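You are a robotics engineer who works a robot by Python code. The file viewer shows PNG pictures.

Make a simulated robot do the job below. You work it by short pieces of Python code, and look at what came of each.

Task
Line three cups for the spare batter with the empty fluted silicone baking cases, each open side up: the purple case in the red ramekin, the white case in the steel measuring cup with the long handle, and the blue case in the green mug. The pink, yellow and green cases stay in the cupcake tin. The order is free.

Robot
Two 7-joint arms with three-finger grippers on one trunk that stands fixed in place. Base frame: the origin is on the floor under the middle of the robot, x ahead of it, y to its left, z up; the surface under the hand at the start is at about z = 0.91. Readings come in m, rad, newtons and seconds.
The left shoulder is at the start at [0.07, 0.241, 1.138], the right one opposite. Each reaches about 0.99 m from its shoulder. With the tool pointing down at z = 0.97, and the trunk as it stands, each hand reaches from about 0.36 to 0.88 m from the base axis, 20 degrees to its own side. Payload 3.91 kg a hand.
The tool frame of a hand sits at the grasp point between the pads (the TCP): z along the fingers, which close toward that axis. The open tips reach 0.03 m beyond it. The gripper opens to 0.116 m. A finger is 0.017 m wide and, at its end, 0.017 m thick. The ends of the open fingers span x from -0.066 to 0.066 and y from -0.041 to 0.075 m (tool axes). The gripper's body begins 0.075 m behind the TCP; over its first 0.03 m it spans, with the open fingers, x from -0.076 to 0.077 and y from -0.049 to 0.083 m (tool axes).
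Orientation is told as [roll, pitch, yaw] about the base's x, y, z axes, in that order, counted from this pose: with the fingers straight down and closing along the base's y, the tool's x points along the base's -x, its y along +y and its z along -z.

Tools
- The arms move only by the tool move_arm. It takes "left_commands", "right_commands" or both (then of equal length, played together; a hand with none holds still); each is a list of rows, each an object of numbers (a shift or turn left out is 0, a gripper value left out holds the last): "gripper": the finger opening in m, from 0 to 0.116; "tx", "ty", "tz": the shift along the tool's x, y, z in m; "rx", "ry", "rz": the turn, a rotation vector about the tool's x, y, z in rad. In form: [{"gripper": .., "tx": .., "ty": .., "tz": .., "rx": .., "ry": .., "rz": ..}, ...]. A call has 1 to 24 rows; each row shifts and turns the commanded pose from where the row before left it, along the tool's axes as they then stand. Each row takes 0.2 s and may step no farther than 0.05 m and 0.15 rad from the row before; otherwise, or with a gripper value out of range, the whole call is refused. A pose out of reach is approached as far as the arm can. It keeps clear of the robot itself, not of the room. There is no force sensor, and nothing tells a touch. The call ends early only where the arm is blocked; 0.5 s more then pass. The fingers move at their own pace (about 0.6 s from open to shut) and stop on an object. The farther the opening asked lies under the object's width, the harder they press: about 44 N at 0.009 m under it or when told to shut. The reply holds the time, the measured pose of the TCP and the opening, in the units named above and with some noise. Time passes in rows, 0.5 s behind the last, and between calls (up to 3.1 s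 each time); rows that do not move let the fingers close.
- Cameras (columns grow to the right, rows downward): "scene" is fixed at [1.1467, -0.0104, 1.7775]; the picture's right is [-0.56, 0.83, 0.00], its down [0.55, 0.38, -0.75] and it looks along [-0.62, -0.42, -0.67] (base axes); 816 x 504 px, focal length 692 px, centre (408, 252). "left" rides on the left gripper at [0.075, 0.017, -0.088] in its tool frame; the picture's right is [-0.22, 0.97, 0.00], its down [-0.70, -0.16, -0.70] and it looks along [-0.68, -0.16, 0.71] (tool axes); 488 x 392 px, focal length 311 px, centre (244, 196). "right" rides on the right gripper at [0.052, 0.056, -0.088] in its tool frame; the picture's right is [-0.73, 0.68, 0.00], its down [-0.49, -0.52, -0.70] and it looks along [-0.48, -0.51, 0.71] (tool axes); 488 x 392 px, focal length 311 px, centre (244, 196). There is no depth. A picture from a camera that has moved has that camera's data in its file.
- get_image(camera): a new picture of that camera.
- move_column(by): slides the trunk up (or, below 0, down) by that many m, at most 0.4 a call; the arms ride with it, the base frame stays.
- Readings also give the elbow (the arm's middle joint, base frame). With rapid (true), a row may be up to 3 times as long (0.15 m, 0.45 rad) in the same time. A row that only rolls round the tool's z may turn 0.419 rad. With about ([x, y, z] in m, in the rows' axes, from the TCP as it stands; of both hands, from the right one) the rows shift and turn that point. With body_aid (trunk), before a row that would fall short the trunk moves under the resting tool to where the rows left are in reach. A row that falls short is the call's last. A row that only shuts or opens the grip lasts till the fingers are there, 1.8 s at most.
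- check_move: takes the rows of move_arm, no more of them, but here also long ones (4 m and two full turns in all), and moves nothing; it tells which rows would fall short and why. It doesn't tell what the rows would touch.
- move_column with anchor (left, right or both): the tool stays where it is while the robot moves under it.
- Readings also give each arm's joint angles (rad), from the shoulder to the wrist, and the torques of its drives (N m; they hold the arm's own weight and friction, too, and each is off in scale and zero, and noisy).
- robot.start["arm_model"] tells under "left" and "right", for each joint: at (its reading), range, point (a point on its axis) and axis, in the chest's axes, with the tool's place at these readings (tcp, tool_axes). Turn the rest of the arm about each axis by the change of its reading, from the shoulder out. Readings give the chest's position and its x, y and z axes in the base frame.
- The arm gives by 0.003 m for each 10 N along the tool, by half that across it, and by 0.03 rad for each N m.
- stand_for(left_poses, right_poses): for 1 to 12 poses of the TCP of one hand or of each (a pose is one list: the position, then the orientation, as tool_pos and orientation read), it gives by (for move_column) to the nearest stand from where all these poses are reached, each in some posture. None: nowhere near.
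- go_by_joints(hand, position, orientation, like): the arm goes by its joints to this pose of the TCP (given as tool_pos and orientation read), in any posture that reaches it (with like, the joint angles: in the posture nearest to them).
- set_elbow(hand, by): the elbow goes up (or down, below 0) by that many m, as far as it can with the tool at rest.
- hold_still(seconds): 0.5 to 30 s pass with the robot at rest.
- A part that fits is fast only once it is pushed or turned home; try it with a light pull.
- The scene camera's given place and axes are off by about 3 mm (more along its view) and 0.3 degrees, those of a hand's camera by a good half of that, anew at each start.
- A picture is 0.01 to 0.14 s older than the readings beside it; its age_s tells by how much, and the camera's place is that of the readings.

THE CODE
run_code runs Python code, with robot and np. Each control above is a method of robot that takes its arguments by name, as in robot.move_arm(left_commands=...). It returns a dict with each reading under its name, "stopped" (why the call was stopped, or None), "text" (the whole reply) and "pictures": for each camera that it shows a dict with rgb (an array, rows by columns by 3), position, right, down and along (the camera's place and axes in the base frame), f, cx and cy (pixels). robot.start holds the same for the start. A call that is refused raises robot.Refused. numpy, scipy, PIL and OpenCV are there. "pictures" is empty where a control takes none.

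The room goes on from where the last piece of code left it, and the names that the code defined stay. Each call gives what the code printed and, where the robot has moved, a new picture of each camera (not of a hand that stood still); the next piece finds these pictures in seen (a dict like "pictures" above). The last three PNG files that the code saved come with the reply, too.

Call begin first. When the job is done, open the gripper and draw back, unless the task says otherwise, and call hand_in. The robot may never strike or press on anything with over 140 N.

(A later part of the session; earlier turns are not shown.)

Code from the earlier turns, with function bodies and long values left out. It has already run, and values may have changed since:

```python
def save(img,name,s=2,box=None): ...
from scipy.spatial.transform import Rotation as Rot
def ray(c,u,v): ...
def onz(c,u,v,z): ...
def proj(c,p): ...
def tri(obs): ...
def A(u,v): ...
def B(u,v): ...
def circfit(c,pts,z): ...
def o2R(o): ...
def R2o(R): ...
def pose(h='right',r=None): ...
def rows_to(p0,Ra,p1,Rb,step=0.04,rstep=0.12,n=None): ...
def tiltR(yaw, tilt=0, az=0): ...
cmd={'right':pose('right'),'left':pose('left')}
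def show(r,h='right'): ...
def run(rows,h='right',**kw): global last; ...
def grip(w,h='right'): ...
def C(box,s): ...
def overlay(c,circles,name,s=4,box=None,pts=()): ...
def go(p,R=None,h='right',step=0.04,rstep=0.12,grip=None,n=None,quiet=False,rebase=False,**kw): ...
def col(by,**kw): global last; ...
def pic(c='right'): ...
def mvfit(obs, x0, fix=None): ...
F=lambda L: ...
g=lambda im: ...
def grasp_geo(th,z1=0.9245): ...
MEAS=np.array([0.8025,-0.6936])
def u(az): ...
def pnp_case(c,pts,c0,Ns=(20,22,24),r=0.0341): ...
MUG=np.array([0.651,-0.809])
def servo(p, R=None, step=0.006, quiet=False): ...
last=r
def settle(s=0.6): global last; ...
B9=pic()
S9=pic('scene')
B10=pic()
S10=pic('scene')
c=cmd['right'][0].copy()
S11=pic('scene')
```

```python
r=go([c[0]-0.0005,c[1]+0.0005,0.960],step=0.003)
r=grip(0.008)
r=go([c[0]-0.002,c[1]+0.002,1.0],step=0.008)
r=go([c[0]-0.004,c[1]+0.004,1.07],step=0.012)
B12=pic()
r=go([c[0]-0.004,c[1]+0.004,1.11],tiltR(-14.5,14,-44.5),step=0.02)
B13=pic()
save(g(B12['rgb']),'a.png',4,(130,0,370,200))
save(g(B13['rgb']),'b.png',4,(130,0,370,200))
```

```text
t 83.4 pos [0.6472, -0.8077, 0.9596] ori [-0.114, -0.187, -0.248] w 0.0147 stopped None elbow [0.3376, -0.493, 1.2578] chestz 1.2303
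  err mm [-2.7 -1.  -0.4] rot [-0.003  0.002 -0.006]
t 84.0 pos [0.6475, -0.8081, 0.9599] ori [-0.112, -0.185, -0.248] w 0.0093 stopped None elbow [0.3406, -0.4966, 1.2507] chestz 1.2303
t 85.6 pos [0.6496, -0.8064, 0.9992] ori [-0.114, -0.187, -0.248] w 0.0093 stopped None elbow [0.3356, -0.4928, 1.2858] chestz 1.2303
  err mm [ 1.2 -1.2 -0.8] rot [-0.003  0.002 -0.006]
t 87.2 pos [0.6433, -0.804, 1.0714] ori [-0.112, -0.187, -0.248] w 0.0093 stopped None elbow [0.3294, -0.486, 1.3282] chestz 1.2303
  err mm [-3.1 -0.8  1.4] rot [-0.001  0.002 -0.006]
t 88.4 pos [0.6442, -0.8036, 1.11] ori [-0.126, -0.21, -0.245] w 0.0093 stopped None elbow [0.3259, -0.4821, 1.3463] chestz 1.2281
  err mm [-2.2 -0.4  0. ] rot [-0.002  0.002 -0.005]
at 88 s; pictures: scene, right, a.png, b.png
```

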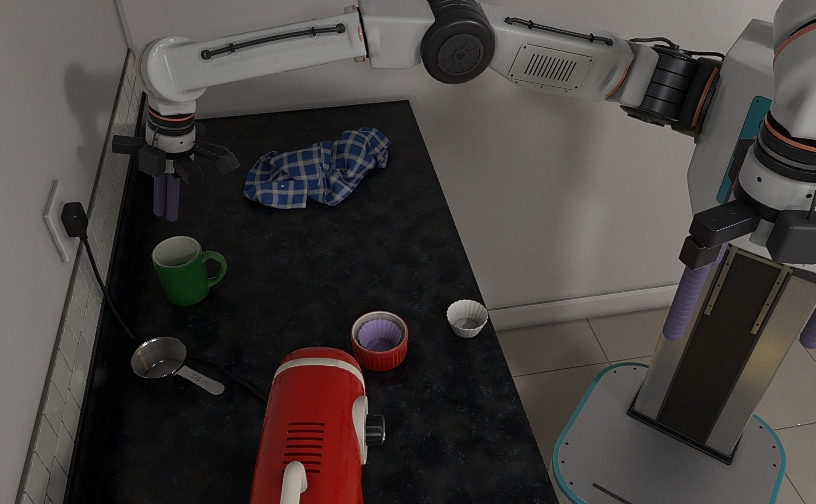

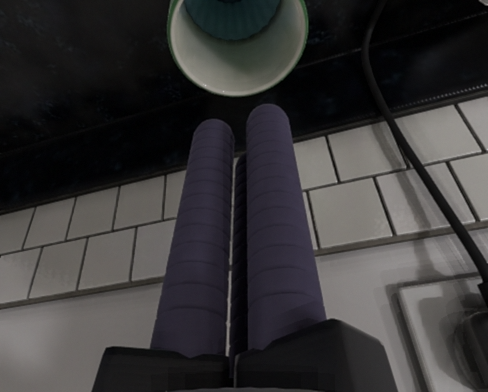

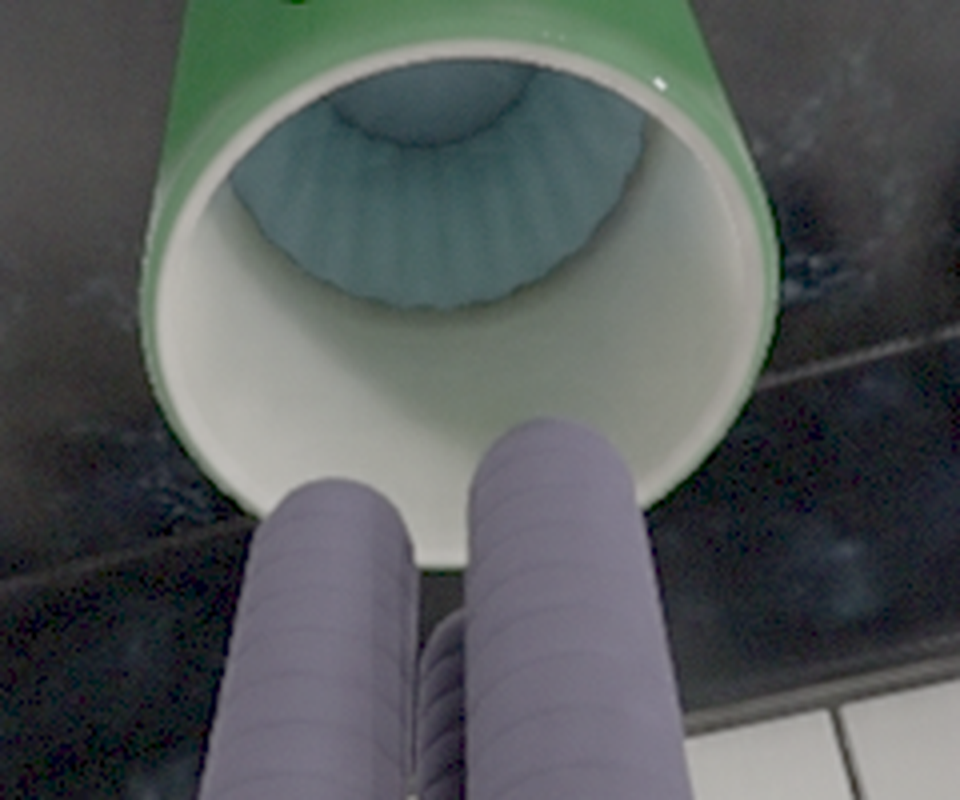

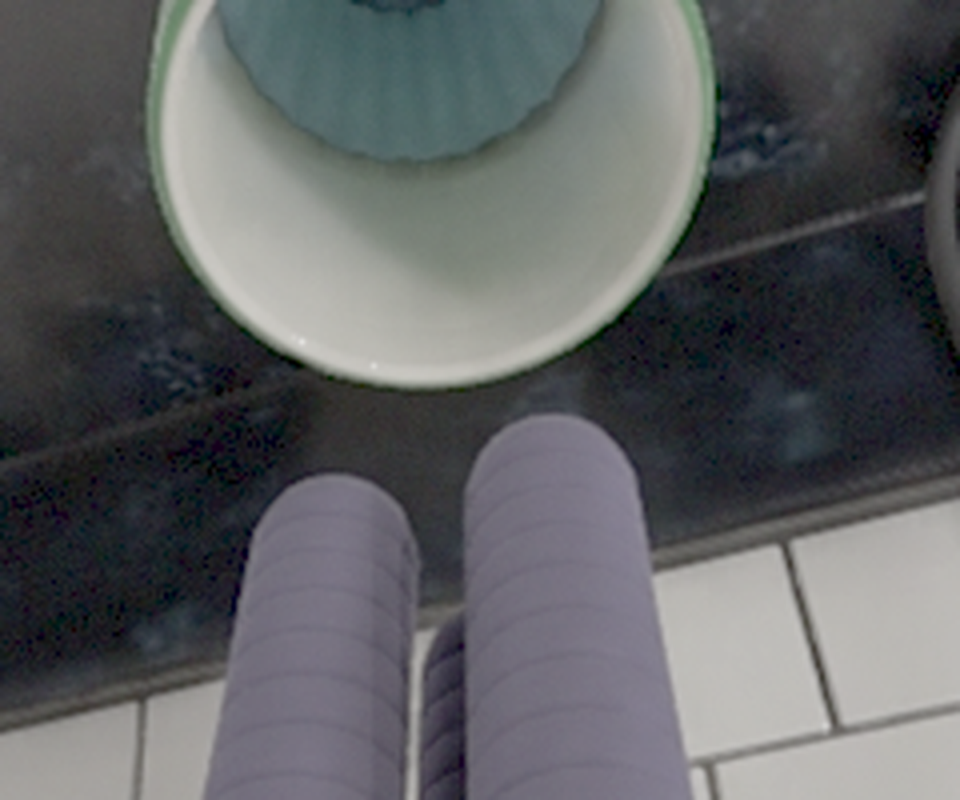

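```python
f=C((130,0),4)
rp=[f(*p) for p in [(232,180),(268,238),(330,285),(430,307),(530,282),(600,225),(645,135)]]
print('blue rim',mvfit([(B12,rp)],[*MUG,0.953,0.034],fix={3:0.0338}))
r=go([0.53,-0.62,1.10],tiltR(-8,15,-38),step=0.035)
r=col(0.065)
Gw=grasp_geo(21);print(Gw)
Rw=tiltR(-1.8,21,-31.8)
WH=np.array([0.4475,-0.3635]);xy=WH+Gw['dx']*u(-31.8)
p0,Ra=cmd['right'];a=np.array([*xy,1.05]);b=np.array([*xy,0.945])
r=robot.check_move(right_commands=rows_to(p0,Ra,a,Rw,n=3)+rows_to(a,Rw,b,Rw,n=3));print(r['text'])
if 'every row' in r['text']:
    r=go(a,Rw,step=0.03)
    r=go([*(xy-0.008*u(-31.8)),0.995],Rw,step=0.015);settle()
    W1=pic()
    overlay(W1,[(*WH,0.944,0.0338),(*WH,0.912,0.022)],'a.png',4,(130,0,360,220))
    print(last['right_joint angles'])
```

```text
blue rim (array([ 0.651 , -0.8109,  0.9485,  0.0338]), np.float64(0.00013))
t 91.2 pos [0.5311, -0.6175, 1.0999] ori [-0.136, -0.233, -0.132] w 0.0093 stopped None elbow [0.2327, -0.3648, 1.5378] chestz 1.2288
  err mm [ 1.1  2.5 -0.1] rot [-0.004 -0.007 -0.008]
t 92.5 pos [0.5294, -0.6163, 1.1641] ori [-0.136, -0.232, -0.132] w 0.0093 stopped None elbow [0.2371, -0.3597, 1.6041] chestz 1.2925
{'dx': np.float64(-0.0050268563861733725), 'z': np.float64(0.9476113683617872), 'w': np.float64(0.016924788150880048), 'R': np.float64(0.016962394075440024), 'c': np.float64(-0.002678054529050583), 'shaft_gap': np.float64(0.0029012503099304365), 'xn': np.float64(-0.00523982501863087)}
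every row is in reach
t 95.8 pos [0.4465, -0.3631, 1.0495] ori [-0.19, -0.317, -0.011] w 0.0093 stopped None elbow [0.2426, -0.246, 1.6223] chestz 1.292
  err mm [ 3.3 -2.2 -0.5] rot [-0.    -0.001 -0.01 ]
t 97.1 pos [0.4378, -0.3578, 0.9962] ori [-0.19, -0.317, -0.011] w 0.0093 stopped None elbow [0.2905, -0.2679, 1.5938] chestz 1.292
  err mm [ 1.4 -1.2  1.2] rot [-0.    -0.001 -0.01 ]
t 97.7 pos [0.4376, -0.3576, 0.9959] ori [-0.19, -0.317, -0.011] w 0.0093 stopped None elbow [0.2916, -0.2704, 1.5891] chestz 1.292
[2.585, 0.058, -0.227, 2.461, 0.171, 0.267, -0.478]
at 98 s; pictures: scene, right, left, a.png
```

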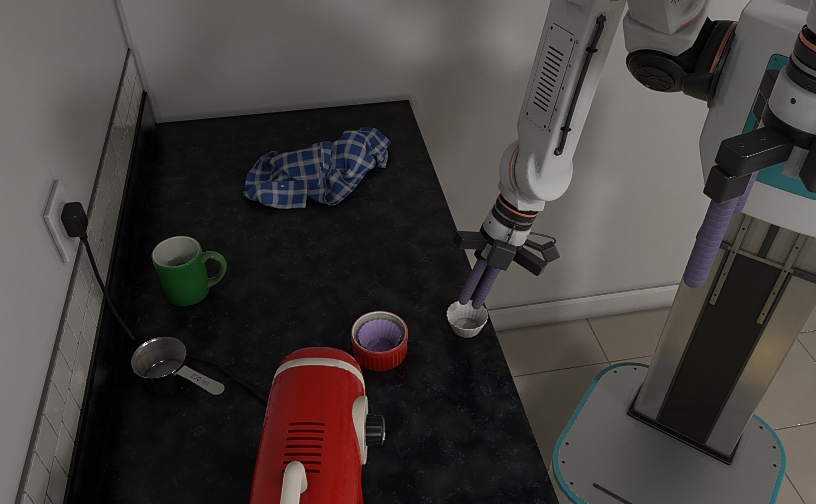

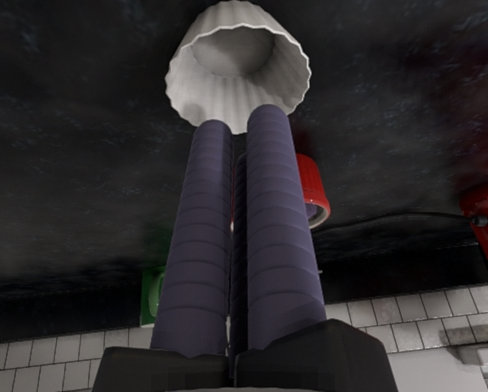

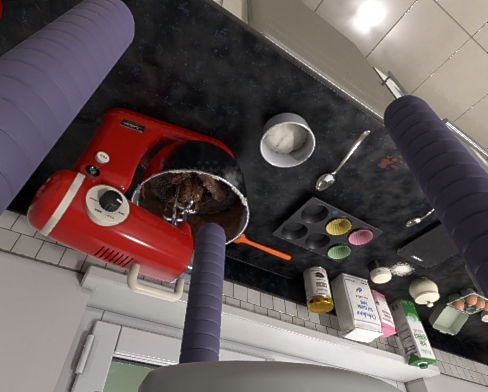

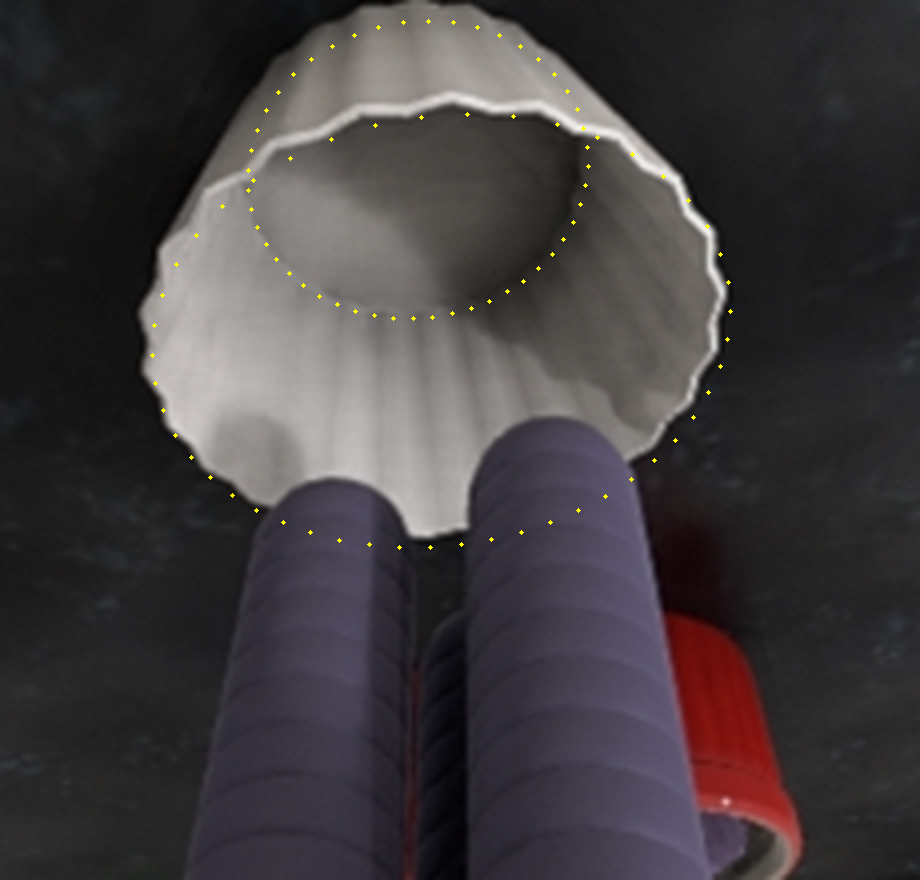

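```python
f=C((130,0),4)
pts=[f(*p) for p in [(139,313),(160,248),(207,190),(272,141),(358,106),(452,95),(545,103),(620,132),(680,176),(714,233),(727,290),(718,348),(695,402),(660,440),(143,370),(168,428),(205,468),(425,538)]]
print(mvfit([(W1,pts)],[*WH,0.944,0.034],fix={2:0.944}),mvfit([(W1,pts)],[*WH,0.944,0.034],fix={3:0.0338}))
WH=mvfit([(W1,pts)],[*WH,0.944,0.034],fix={2:0.944})[0][:2]
xy=WH+Gw['dx']*u(-31.8)
e=pose()[0]-cmd['right'][0];e[2]=0;e*=0.7
r=go(np.array([*(xy-0.003*u(-31.8)),0.968])-e,Rw,step=0.01)
r=go(np.array([*xy,Gw['z']])-e,Rw,step=0.005);settle()
print('want',xy,Gw['z'])
W2=pic()
overlay(W2,[(*WH,0.944,0.0338)],'a.png',4,(130,30,360,250))
```

```text
(array([ 0.4454, -0.3624,  0.944 ,  0.0338]), np.float64(0.00026)) (array([ 0.4454, -0.3624,  0.9441,  0.0338]), np.float64(0.00026))
t 98.6 pos [0.4402, -0.3591, 0.9679] ori [-0.19, -0.317, -0.013] w 0.0093 stopped None elbow [0.3178, -0.2787, 1.5673] chestz 1.2921
  err mm [ 2.4 -1.6 -0.1] rot [-0.    -0.001 -0.012]
t 100.1 pos [0.4431, -0.3587, 0.9466] ori [-0.19, -0.317, -0.011] w 0.0093 stopped None elbow [0.3366, -0.2872, 1.5504] chestz 1.292
  err mm [ 2.8  0.4 -1. ] rot [-0.    -0.001 -0.01 ]
t 100.7 pos [0.4431, -0.3588, 0.9467] ori [-0.19, -0.317, -0.011] w 0.0093 stopped None elbow [0.3368, -0.2857, 1.5455] chestz 1.292
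want [ 0.44112771 -0.35975107] 0.9476113683617872
at 101 s; pictures: scene, right, a.png
```

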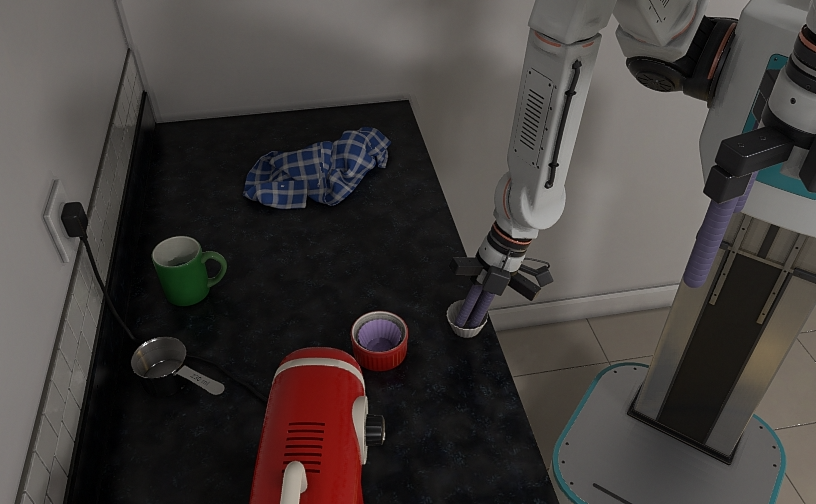

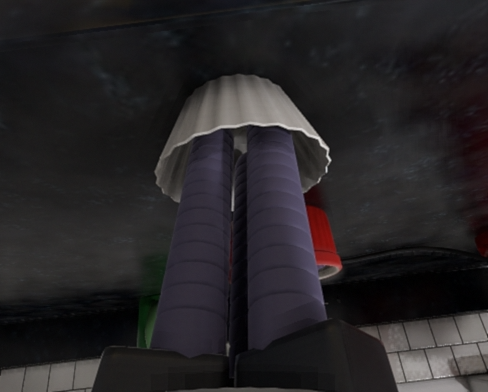

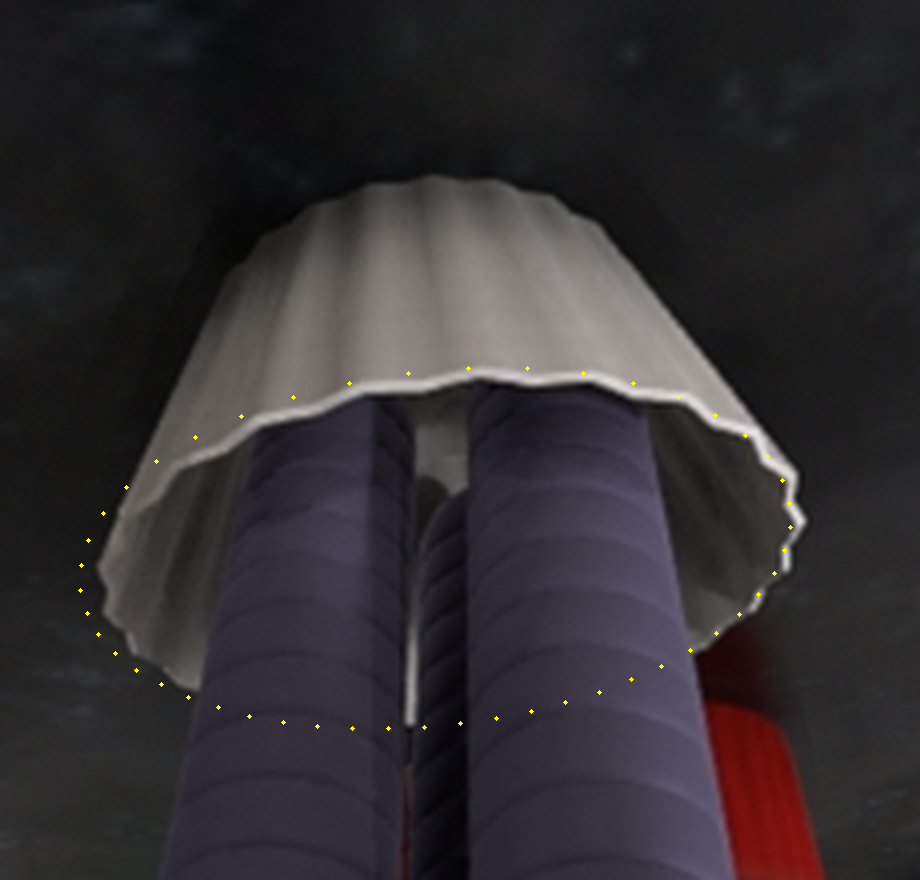

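```python
r=grip(0.021)
W3=pic()
c=cmd['right'][0].copy()
r=go(c+[0,0,0.012],Rw,step=0.004)
settle(2.5)
W4=pic()
im=np.hstack([np.asarray(b['rgb'])[50:230,140:350] for b in (W3,W4)]);save(im,'a.png',3)
save(W4['rgb'],'b.png',5,(145,60,350,240))
```

```text
t 106.3 pos [0.4434, -0.3587, 0.9469] ori [-0.189, -0.32, -0.012] w 0.016 stopped None elbow [0.3361, -0.2858, 1.5487] chestz 1.2921
t 107.5 pos [0.4423, -0.3585, 0.9579] ori [-0.187, -0.316, -0.011] w 0.016 stopped None elbow [0.3274, -0.2841, 1.5584] chestz 1.292
  err mm [ 2.   0.6 -1.7] rot [ 0.002 -0.    -0.009]
t 110.0 pos [0.4424, -0.3585, 0.9577] ori [-0.187, -0.316, -0.011] w 0.016 stopped None elbow [0.3274, -0.2841, 1.5584] chestz 1.292
at 110 s; pictures: scene, right, a.png, b.png
```

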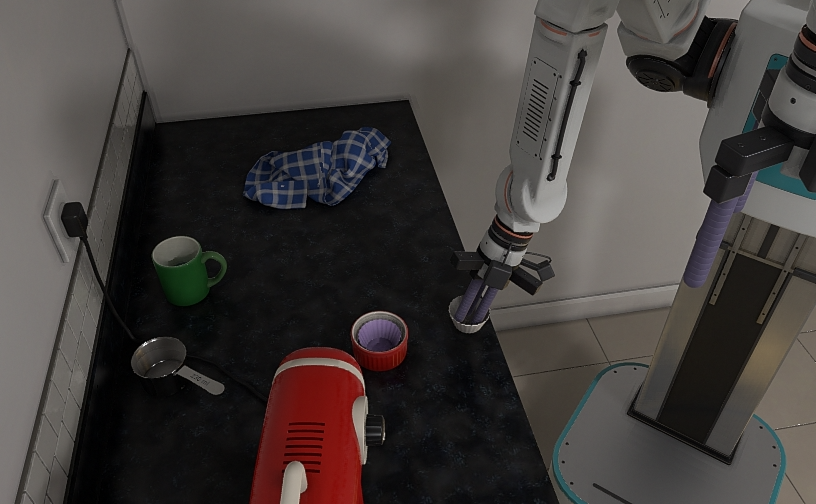

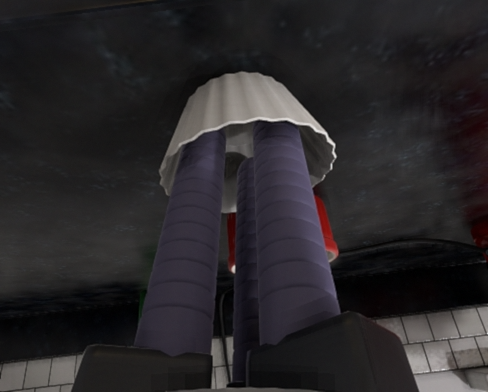

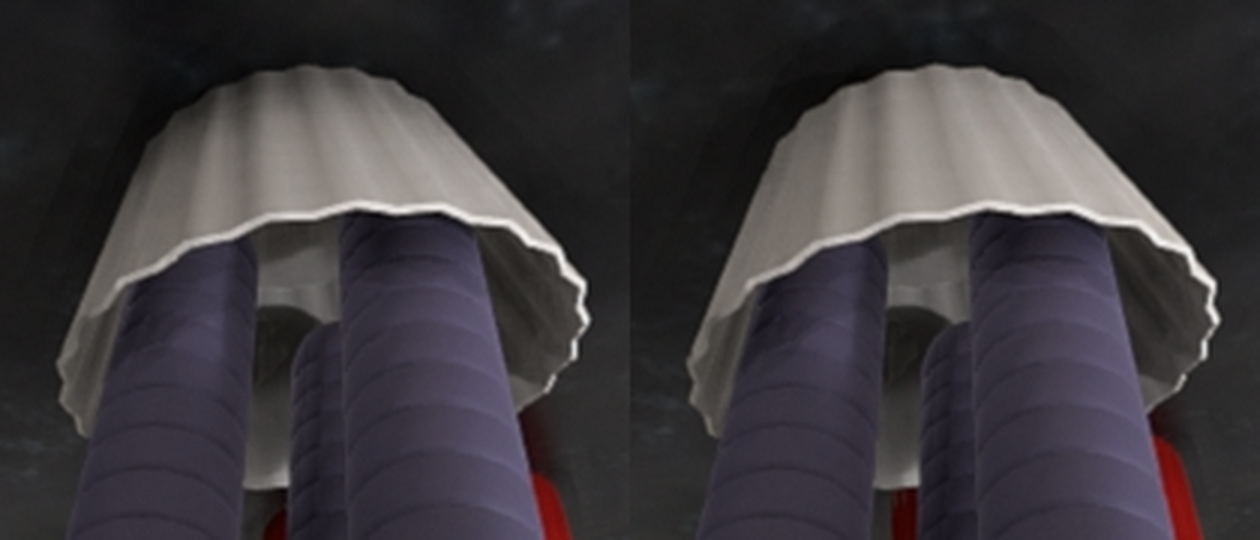

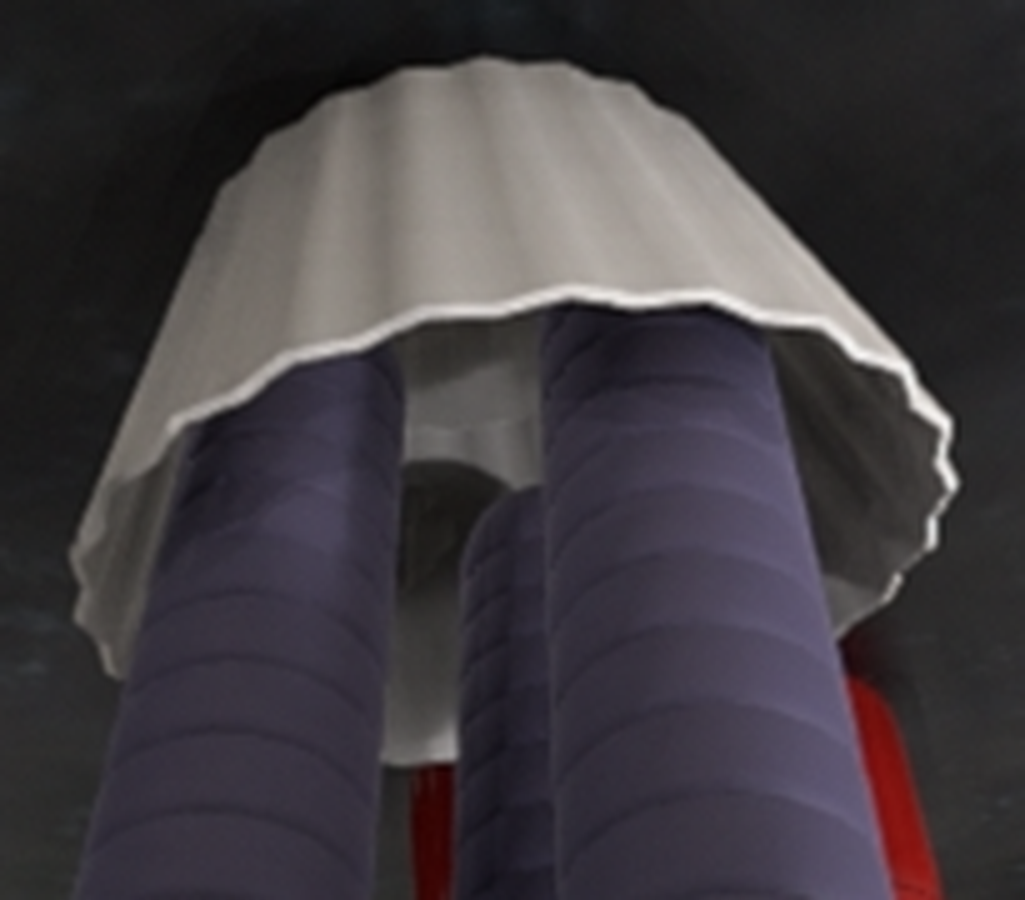

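```python
f=C((145,60),5)
pkw=[f(*p) for p in [(108,675),(75,615),(69,553),(108,478),(173,418),(285,353),(420,308),(570,285),(712,290),(828,320),(908,362),(952,420),(960,487),(937,546),(893,598)]]
p,R=pose()
e,N,x=pnp_case(W4,pkw,p,Ns=(24,))
n=Rot.from_rotvec([x[3],x[4],0]).as_matrix()[:,2];n*=np.sign(n[2])
print(e,'rim-TCP',np.round(x[:3]-p,4),'normal',np.round(n,3))
offT=R.T@(x[:3]-p);nT=R.T@n
r=go(c+[0.01,-0.006,0.06],Rw,step=0.015)
r=go([0.49,-0.40,1.05],Rw,step=0.025)
r=go([0.66,-0.60,1.05],Rw,step=0.025)
r=col(-0.10,anchor='right')
Rp=tiltR(-1.8,24.5,-31.8)
print('normal at place',Rp@nT,'off',Rp@offT)
T=MEAS-(Rp@offT)[:2]
p0,Ra=cmd['right'];a=np.array([*T,1.02]);b=np.array([*T,0.948])
r=robot.check_move(right_commands=rows_to(p0,Ra,a,Rp,n=3)+rows_to(a,Rp,b,Rp,n=3));print(r['text'])
```

```text
0.5092817666731951 rim-TCP [ 0.0043 -0.0014 -0.0026] normal [0.012 0.034 0.999]
t 111.2 pos [0.4511, -0.3662, 1.007] ori [-0.187, -0.316, -0.011] w 0.016 stopped None elbow [0.2854, -0.2705, 1.5954] chestz 1.292
  err mm [ 0.8 -1.1 -0.6] rot [ 0.002 -0.    -0.009]
t 112.5 pos [0.4932, -0.4009, 1.0496] ori [-0.187, -0.316, -0.012] w 0.016 stopped None elbow [0.2615, -0.2693, 1.6087] chestz 1.292
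  err mm [ 3.2 -0.9 -0.4] rot [ 0.002 -0.    -0.01 ]
t 115.2 pos [0.6603, -0.6028, 1.0485] ori [-0.187, -0.314, -0.011] w 0.016 stopped None elbow [0.3346, -0.3884, 1.5071] chestz 1.2917
  err mm [ 0.3 -2.8 -1.5] rot [ 0.003  0.002 -0.009]
t 117.3 pos [0.6606, -0.6029, 1.0485] ori [-0.189, -0.316, -0.011] w 0.016 stopped None elbow [0.3029, -0.371, 1.4557] chestz 1.1947
normal at place [-0.03960827  0.06865821  0.99685367] off [ 0.0043922  -0.00140636 -0.00232244]
every row is in reach
at 117 s; pictures: scene, right, left
```

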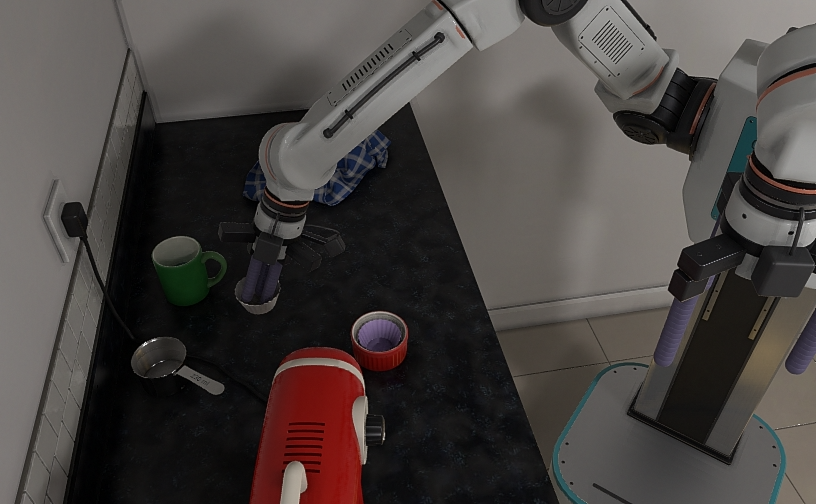

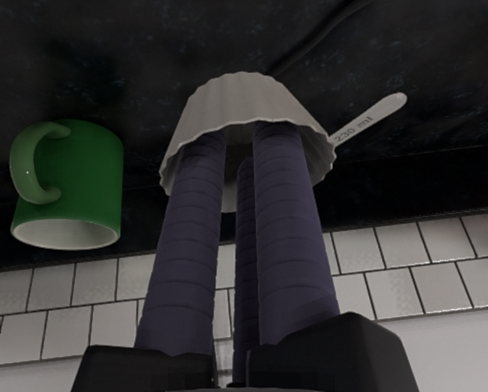

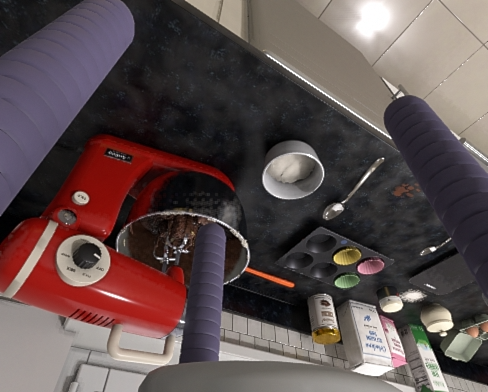

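```python
r=go([*(T-0.035*u(-31.8)),1.03],Rp,step=0.02);settle()
W5=pic()
r=go([*T,1.015],Rp,step=0.006);settle()
print(last['right_joint angles'],T)
W6=pic();S12=pic('scene')
gg=lambda c:dict(c,rgb=g(c['rgb']))
overlay(gg(W5),[(*MEAS,0.962,0.041)],'a.png',4,(120,0,370,240))
overlay(gg(W6),[(*MEAS,0.962,0.041)],'b.png',4,(120,0,370,240))
save(g(S12['rgb']),'c.png',8,(110,285,240,405))
```

```text
t 119.4 pos [0.7687, -0.6731, 1.0293] ori [-0.227, -0.372, 0.004] w 0.016 stopped None elbow [0.3672, -0.4122, 1.3354] chestz 1.1947
  err mm [ 0.3  0.7 -0.7] rot [-0.003 -0.005 -0.007]
t 120.4 pos [0.7685, -0.6736, 1.0289] ori [-0.228, -0.371, 0.001] w 0.016 stopped None elbow [0.3672, -0.4122, 1.3354] chestz 1.1947
t 122.3 pos [0.801, -0.6947, 1.0148] ori [-0.228, -0.371, 0.001] w 0.016 stopped None elbow [0.3863, -0.4314, 1.2387] chestz 1.195
  err mm [ 2.9 -2.5 -0.2] rot [-0.004 -0.004 -0.011]
t 123.0 pos [0.8011, -0.6945, 1.0148] ori [-0.228, -0.371, 0.001] w 0.016 stopped None elbow [0.3863, -0.4314, 1.2387] chestz 1.195
[1.806, 0.524, -0.232, 0.325, 0.44, -1.192, -0.206] [ 0.7981078  -0.69219364]
at 123 s; pictures: scene, right, a.png, b.png, c.png
```

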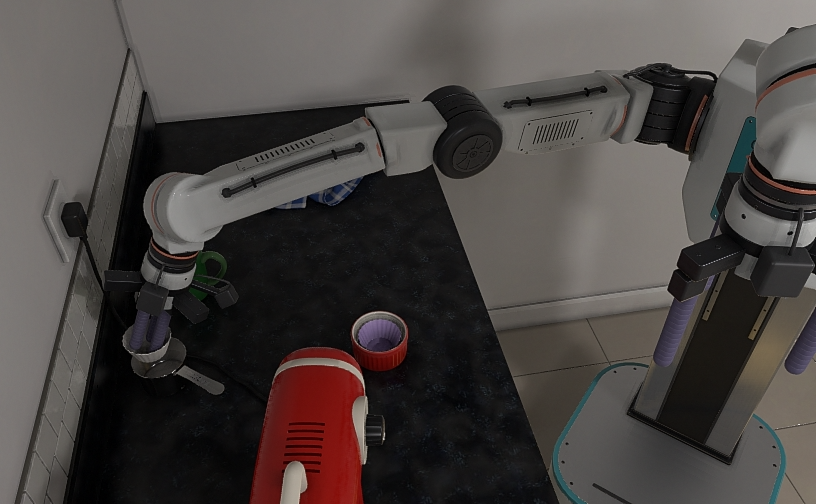

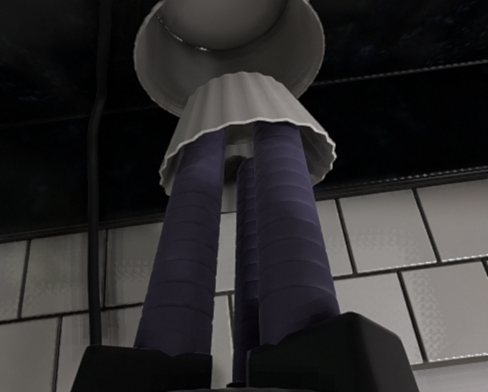

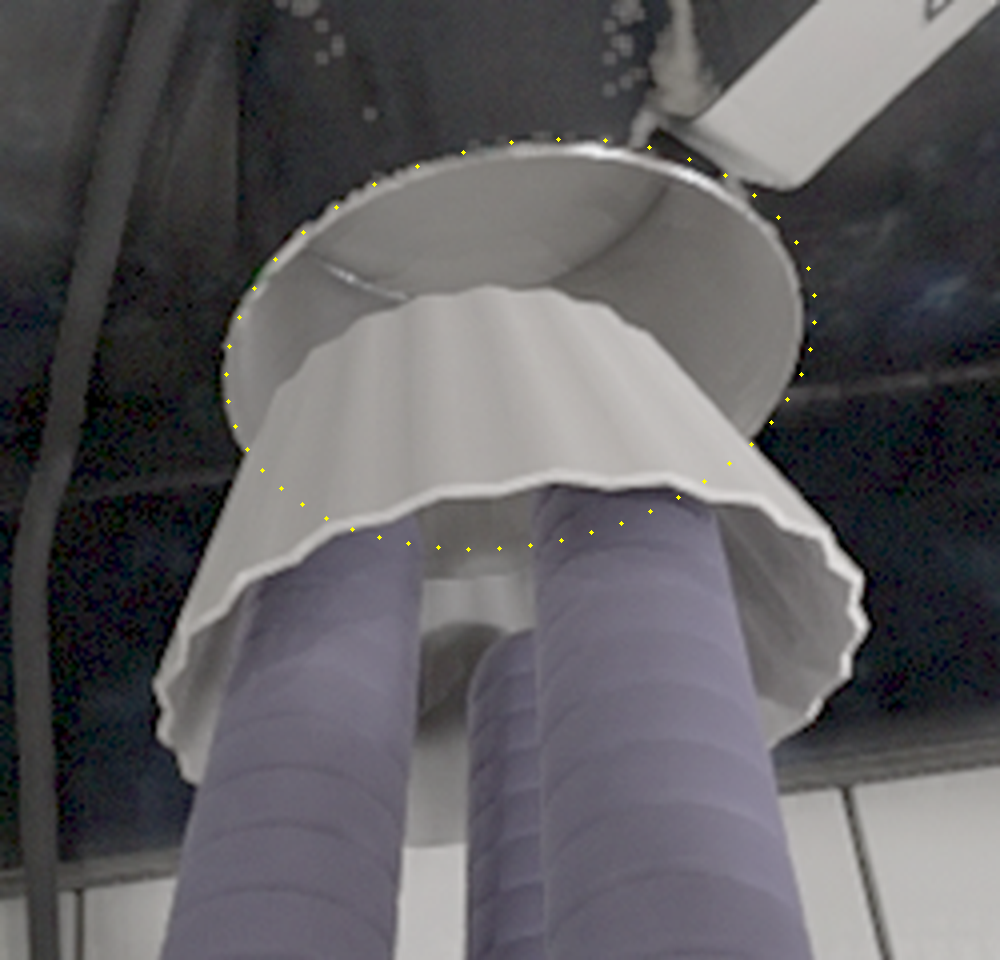

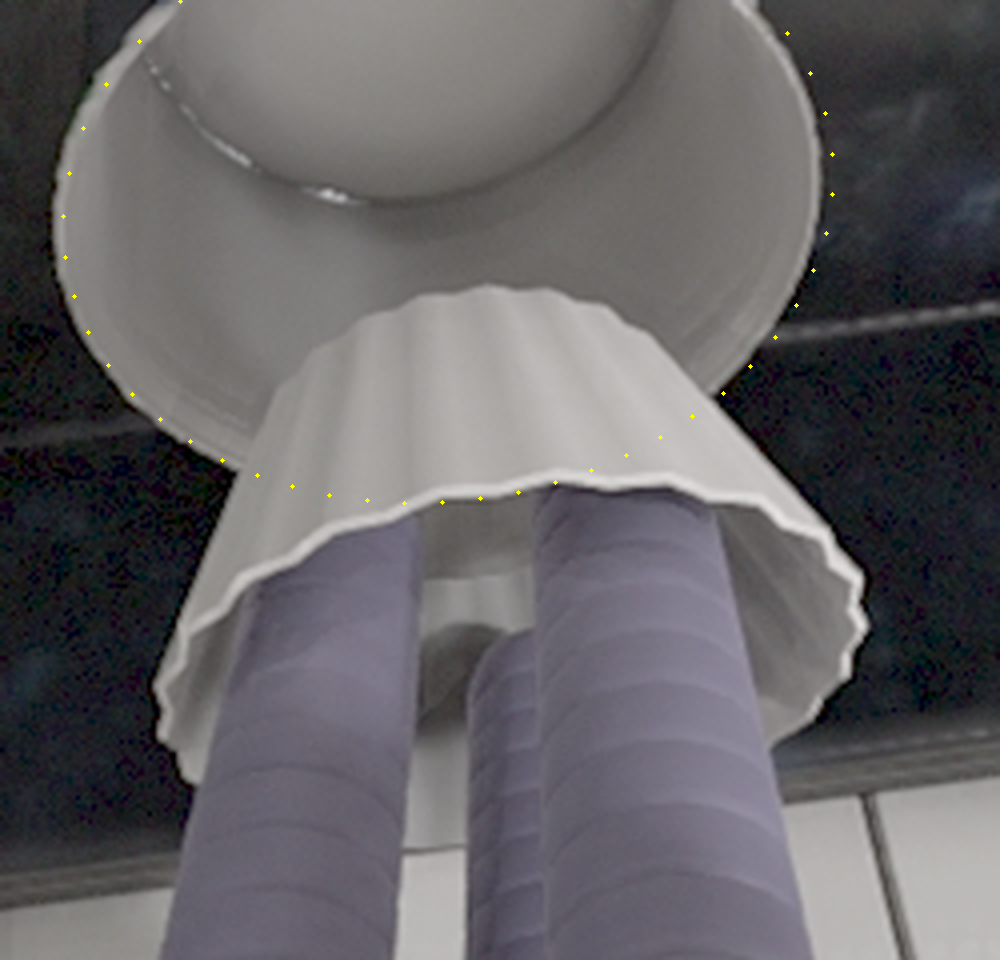

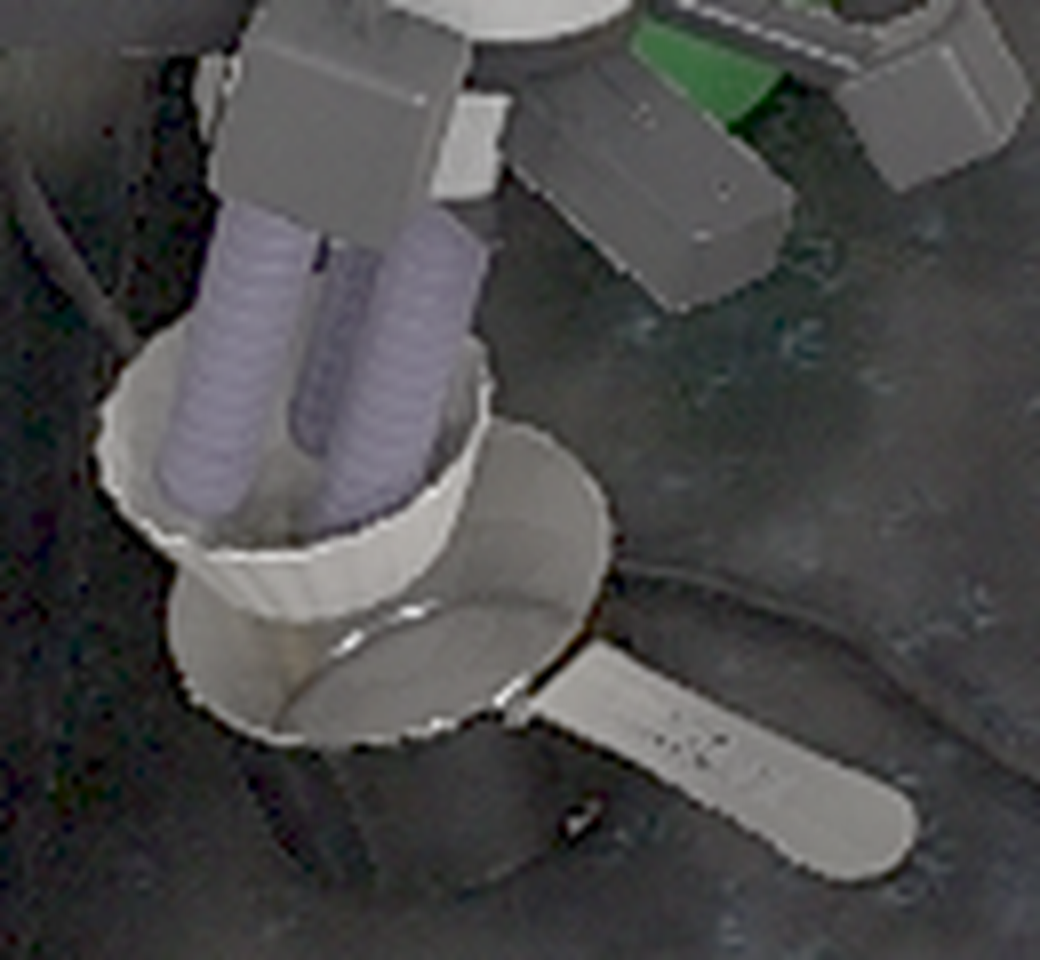

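```python
f=C((120,0),4)
m5=[f(*p) for p in [(223,370),(240,300),(300,232),(400,172),(520,143),(620,148),(720,182),(785,245),(803,320),(785,395),(243,448)]]
m6=[f(*p) for p in [(54,215),(70,120),(130,35),(80,335),(150,415),(235,468),(745,0),(800,75),(822,170),(800,285),(720,395)]]
print('rim',mvfit([(W5,m5),(W6,m6)],[*MEAS,0.962,0.041]),mvfit([(W6,m6)],[*MEAS,0.962,0.041],fix={2:0.962}))
fl=[f(*p) for p in [(150,60),(200,125),(250,165),(330,197),(420,204),(520,175),(600,118),(670,10)]]
for z in (0.911,0.914,0.917): print('floor',z,mvfit([(W6,fl)],[*MEAS,z,0.035],fix={2:z}))
MEAS=mvfit([(W5,m5),(W6,m6)],[*MEAS,0.962,0.041],fix={2:0.962})[0][:2]
T=MEAS-(Rp@offT)[:2];print(T)
e=pose()[0]-cmd['right'][0];e[2]=0
r=go(np.array([*T,0.972])-0.6*e,Rp,step=0.005);settle()
W7=pic();S13=pic('scene')
overlay(gg(W7),[(*MEAS,0.962,0.041)],'a.png',4,(120,30,370,260))
save(g(S13['rgb']),'c.png',8,(110,285,240,405))
```

```text
rim (array([ 0.8003, -0.6928,  0.9639,  0.0402]), np.float64(0.00049)) (array([ 0.8018, -0.6942,  0.962 ,  0.041 ]), np.float64(0.00057))
floor 0.911 (array([ 0.8027, -0.6949,  0.911 ,  0.0353]), np.float64(0.00017))
floor 0.914 (array([ 0.8012, -0.6935,  0.914 ,  0.0346]), np.float64(0.00017))
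floor 0.917 (array([ 0.7996, -0.692 ,  0.917 ,  0.0339]), np.float64(0.00017))
[ 0.7975078  -0.69289364]
t 125.2 pos [0.7971, -0.693, 0.9724] ori [-0.228, -0.371, 0.001] w 0.016 stopped None elbow [0.3878, -0.4309, 1.2371] chestz 1.195
  err mm [ 1.4 -1.5  0.4] rot [-0.004 -0.004 -0.011]
t 125.8 pos [0.797, -0.693, 0.9725] ori [-0.228, -0.371, 0.001] w 0.016 stopped None elbow [0.3878, -0.4309, 1.2371] chestz 1.195
at 126 s; pictures: scene, right, a.png, c.png
```

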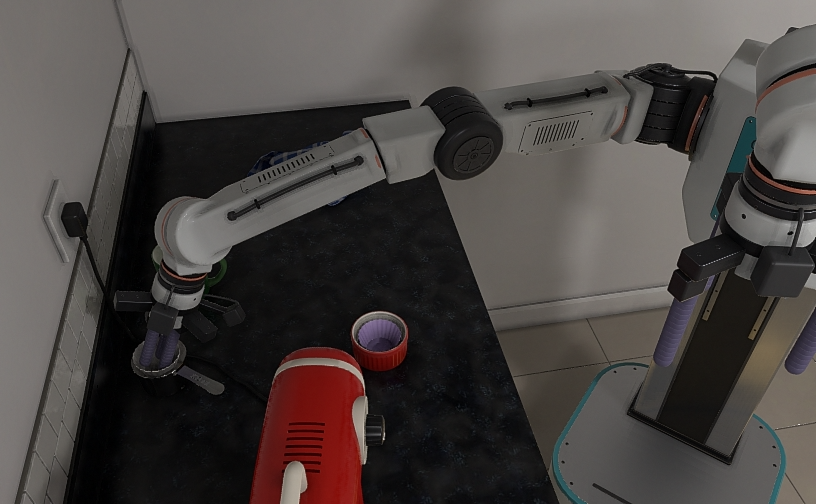

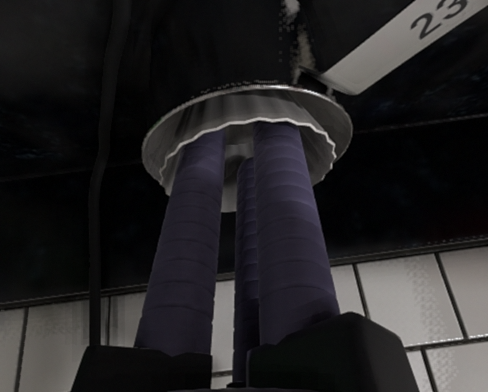

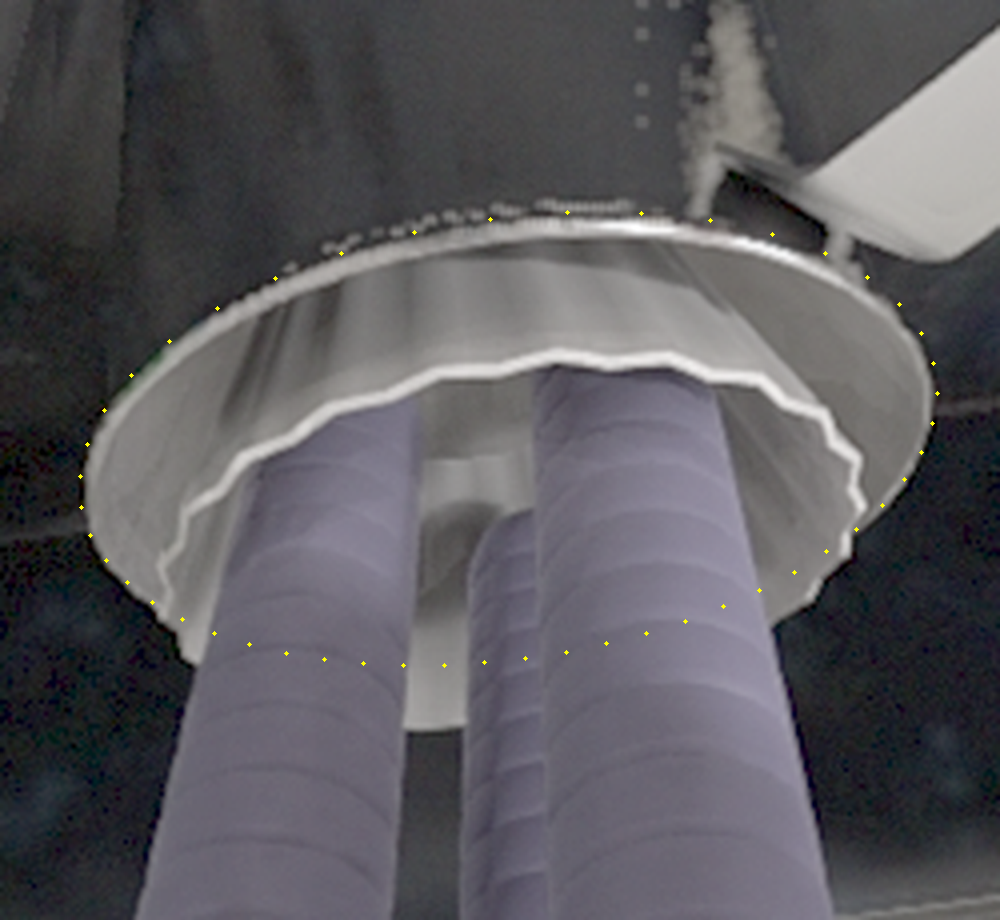

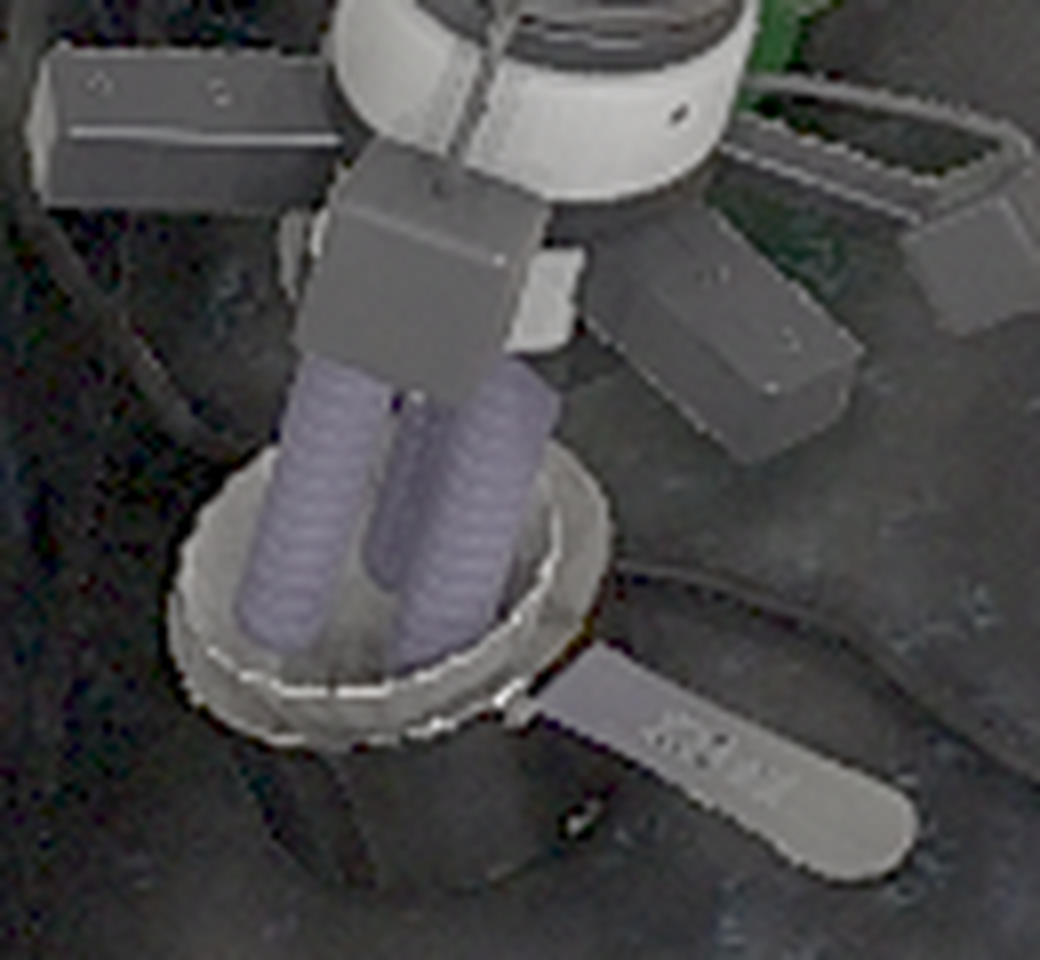

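```python
c=cmd['right'][0].copy()
r=go([c[0],c[1],0.9515],Rp,step=0.003);settle()
W8=pic();S14=pic('scene')
save(g(S14['rgb']),'c.png',8,(110,285,240,405))
```

```text
t 127.5 pos [0.7967, -0.6942, 0.9522] ori [-0.226, -0.371, 0.0] w 0.0163 stopped None elbow [0.389, -0.4326, 1.2251] chestz 1.195
  err mm [ 1.  -2.7  0.7] rot [-0.002 -0.004 -0.011]
t 128.1 pos [0.7966, -0.6942, 0.9522] ori [-0.226, -0.371, 0.0] w 0.0163 stopped None elbow [0.389, -0.4326, 1.2251] chestz 1.195
at 128 s; pictures: scene, right, c.png
```

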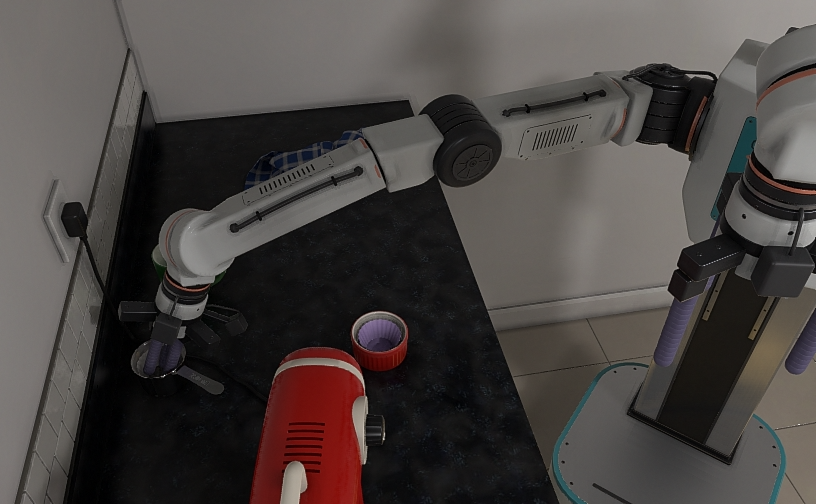

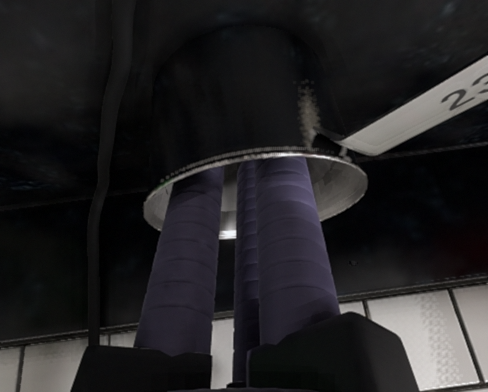

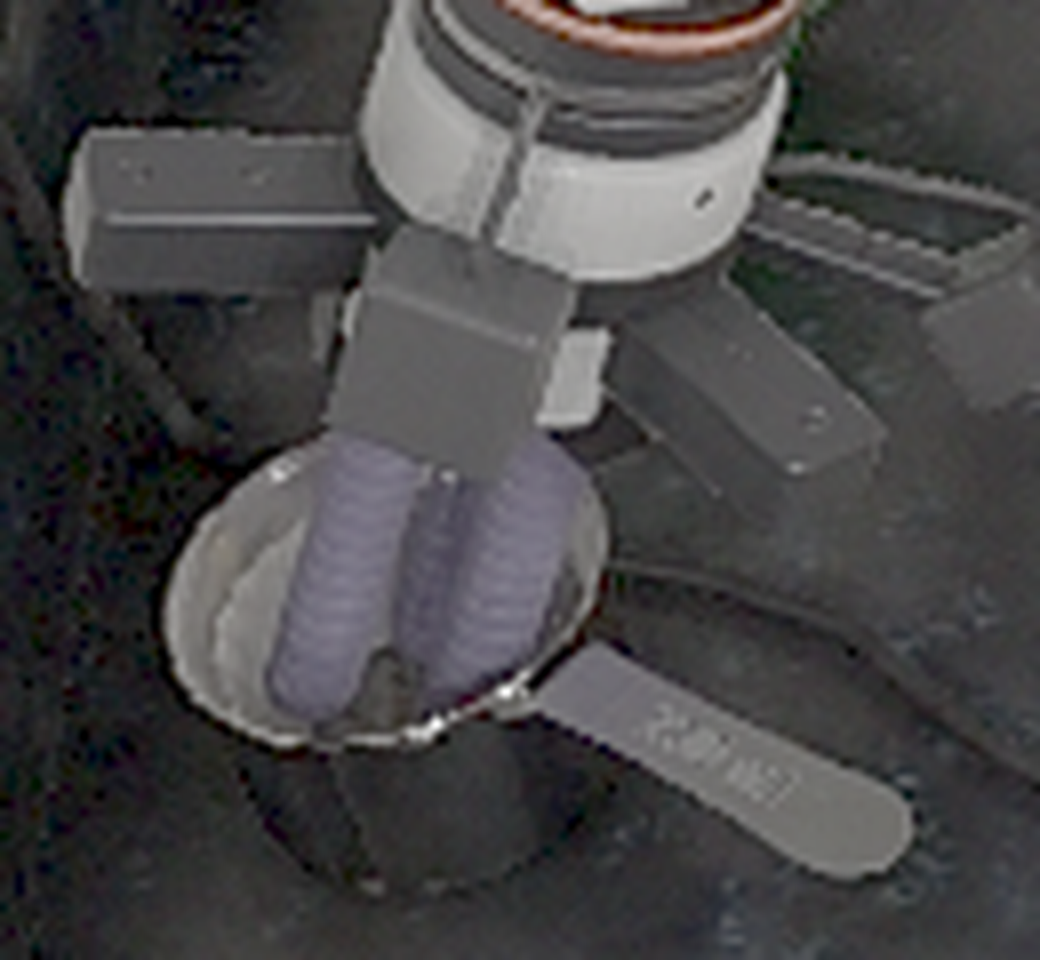

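```python
r=grip(0.008)
r=go([*(c[:2]-0.002*u(-31.8)),0.975],Rp,step=0.006)
r=go([*(c[:2]-0.008*u(-31.8)),1.025],Rp,step=0.012);settle()
W9=pic()
r=go([*(c[:2]-0.05*u(-31.8)),1.07],tiltR(-1.8,14,-31.8),step=0.015);settle()
W10=pic();S15=pic('scene')
save(g(W9['rgb']),'a.png',4,(120,0,370,200))
save(g(W10['rgb']),'b.png',4,(120,0,370,200))
save(g(S15['rgb']),'c.png',8,(110,300,240,405))
```

```text
t 128.9 pos [0.7979, -0.6927, 0.9505] ori [-0.226, -0.369, 0.001] w 0.0093 stopped None elbow [0.3887, -0.4308, 1.223] chestz 1.195
t 130.2 pos [0.796, -0.6938, 0.9745] ori [-0.226, -0.369, 0.002] w 0.0093 stopped None elbow [0.3863, -0.4314, 1.2455] chestz 1.195
  err mm [ 2.  -3.3 -0.5] rot [-0.002 -0.002 -0.009]
t 132.3 pos [0.7873, -0.6846, 1.0269] ori [-0.224, -0.371, 0.004] w 0.0093 stopped None elbow [0.3777, -0.4259, 1.2969] chestz 1.195
  err mm [-1.6  2.7  1.9] rot [ 0.    -0.004 -0.006]
t 132.9 pos [0.7872, -0.6866, 1.0259] ori [-0.223, -0.368, 0.001] w 0.0093 stopped None elbow [0.3746, -0.424, 1.2928] chestz 1.195
t 134.3 pos [0.7515, -0.6644, 1.0702] ori [-0.132, -0.212, -0.027] w 0.0093 stopped None elbow [0.3707, -0.4229, 1.3189] chestz 1.195
  err mm [-1.7  0.8  0.2] rot [-0.008 -0.001 -0.01 ]
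t 134.9 pos [0.7517, -0.6641, 1.0718] ori [-0.13, -0.212, -0.027] w 0.0093 stopped None elbow [0.3692, -0.4247, 1.3217] chestz 1.195
at 135 s; pictures: scene, right, a.png, b.png, c.png
```

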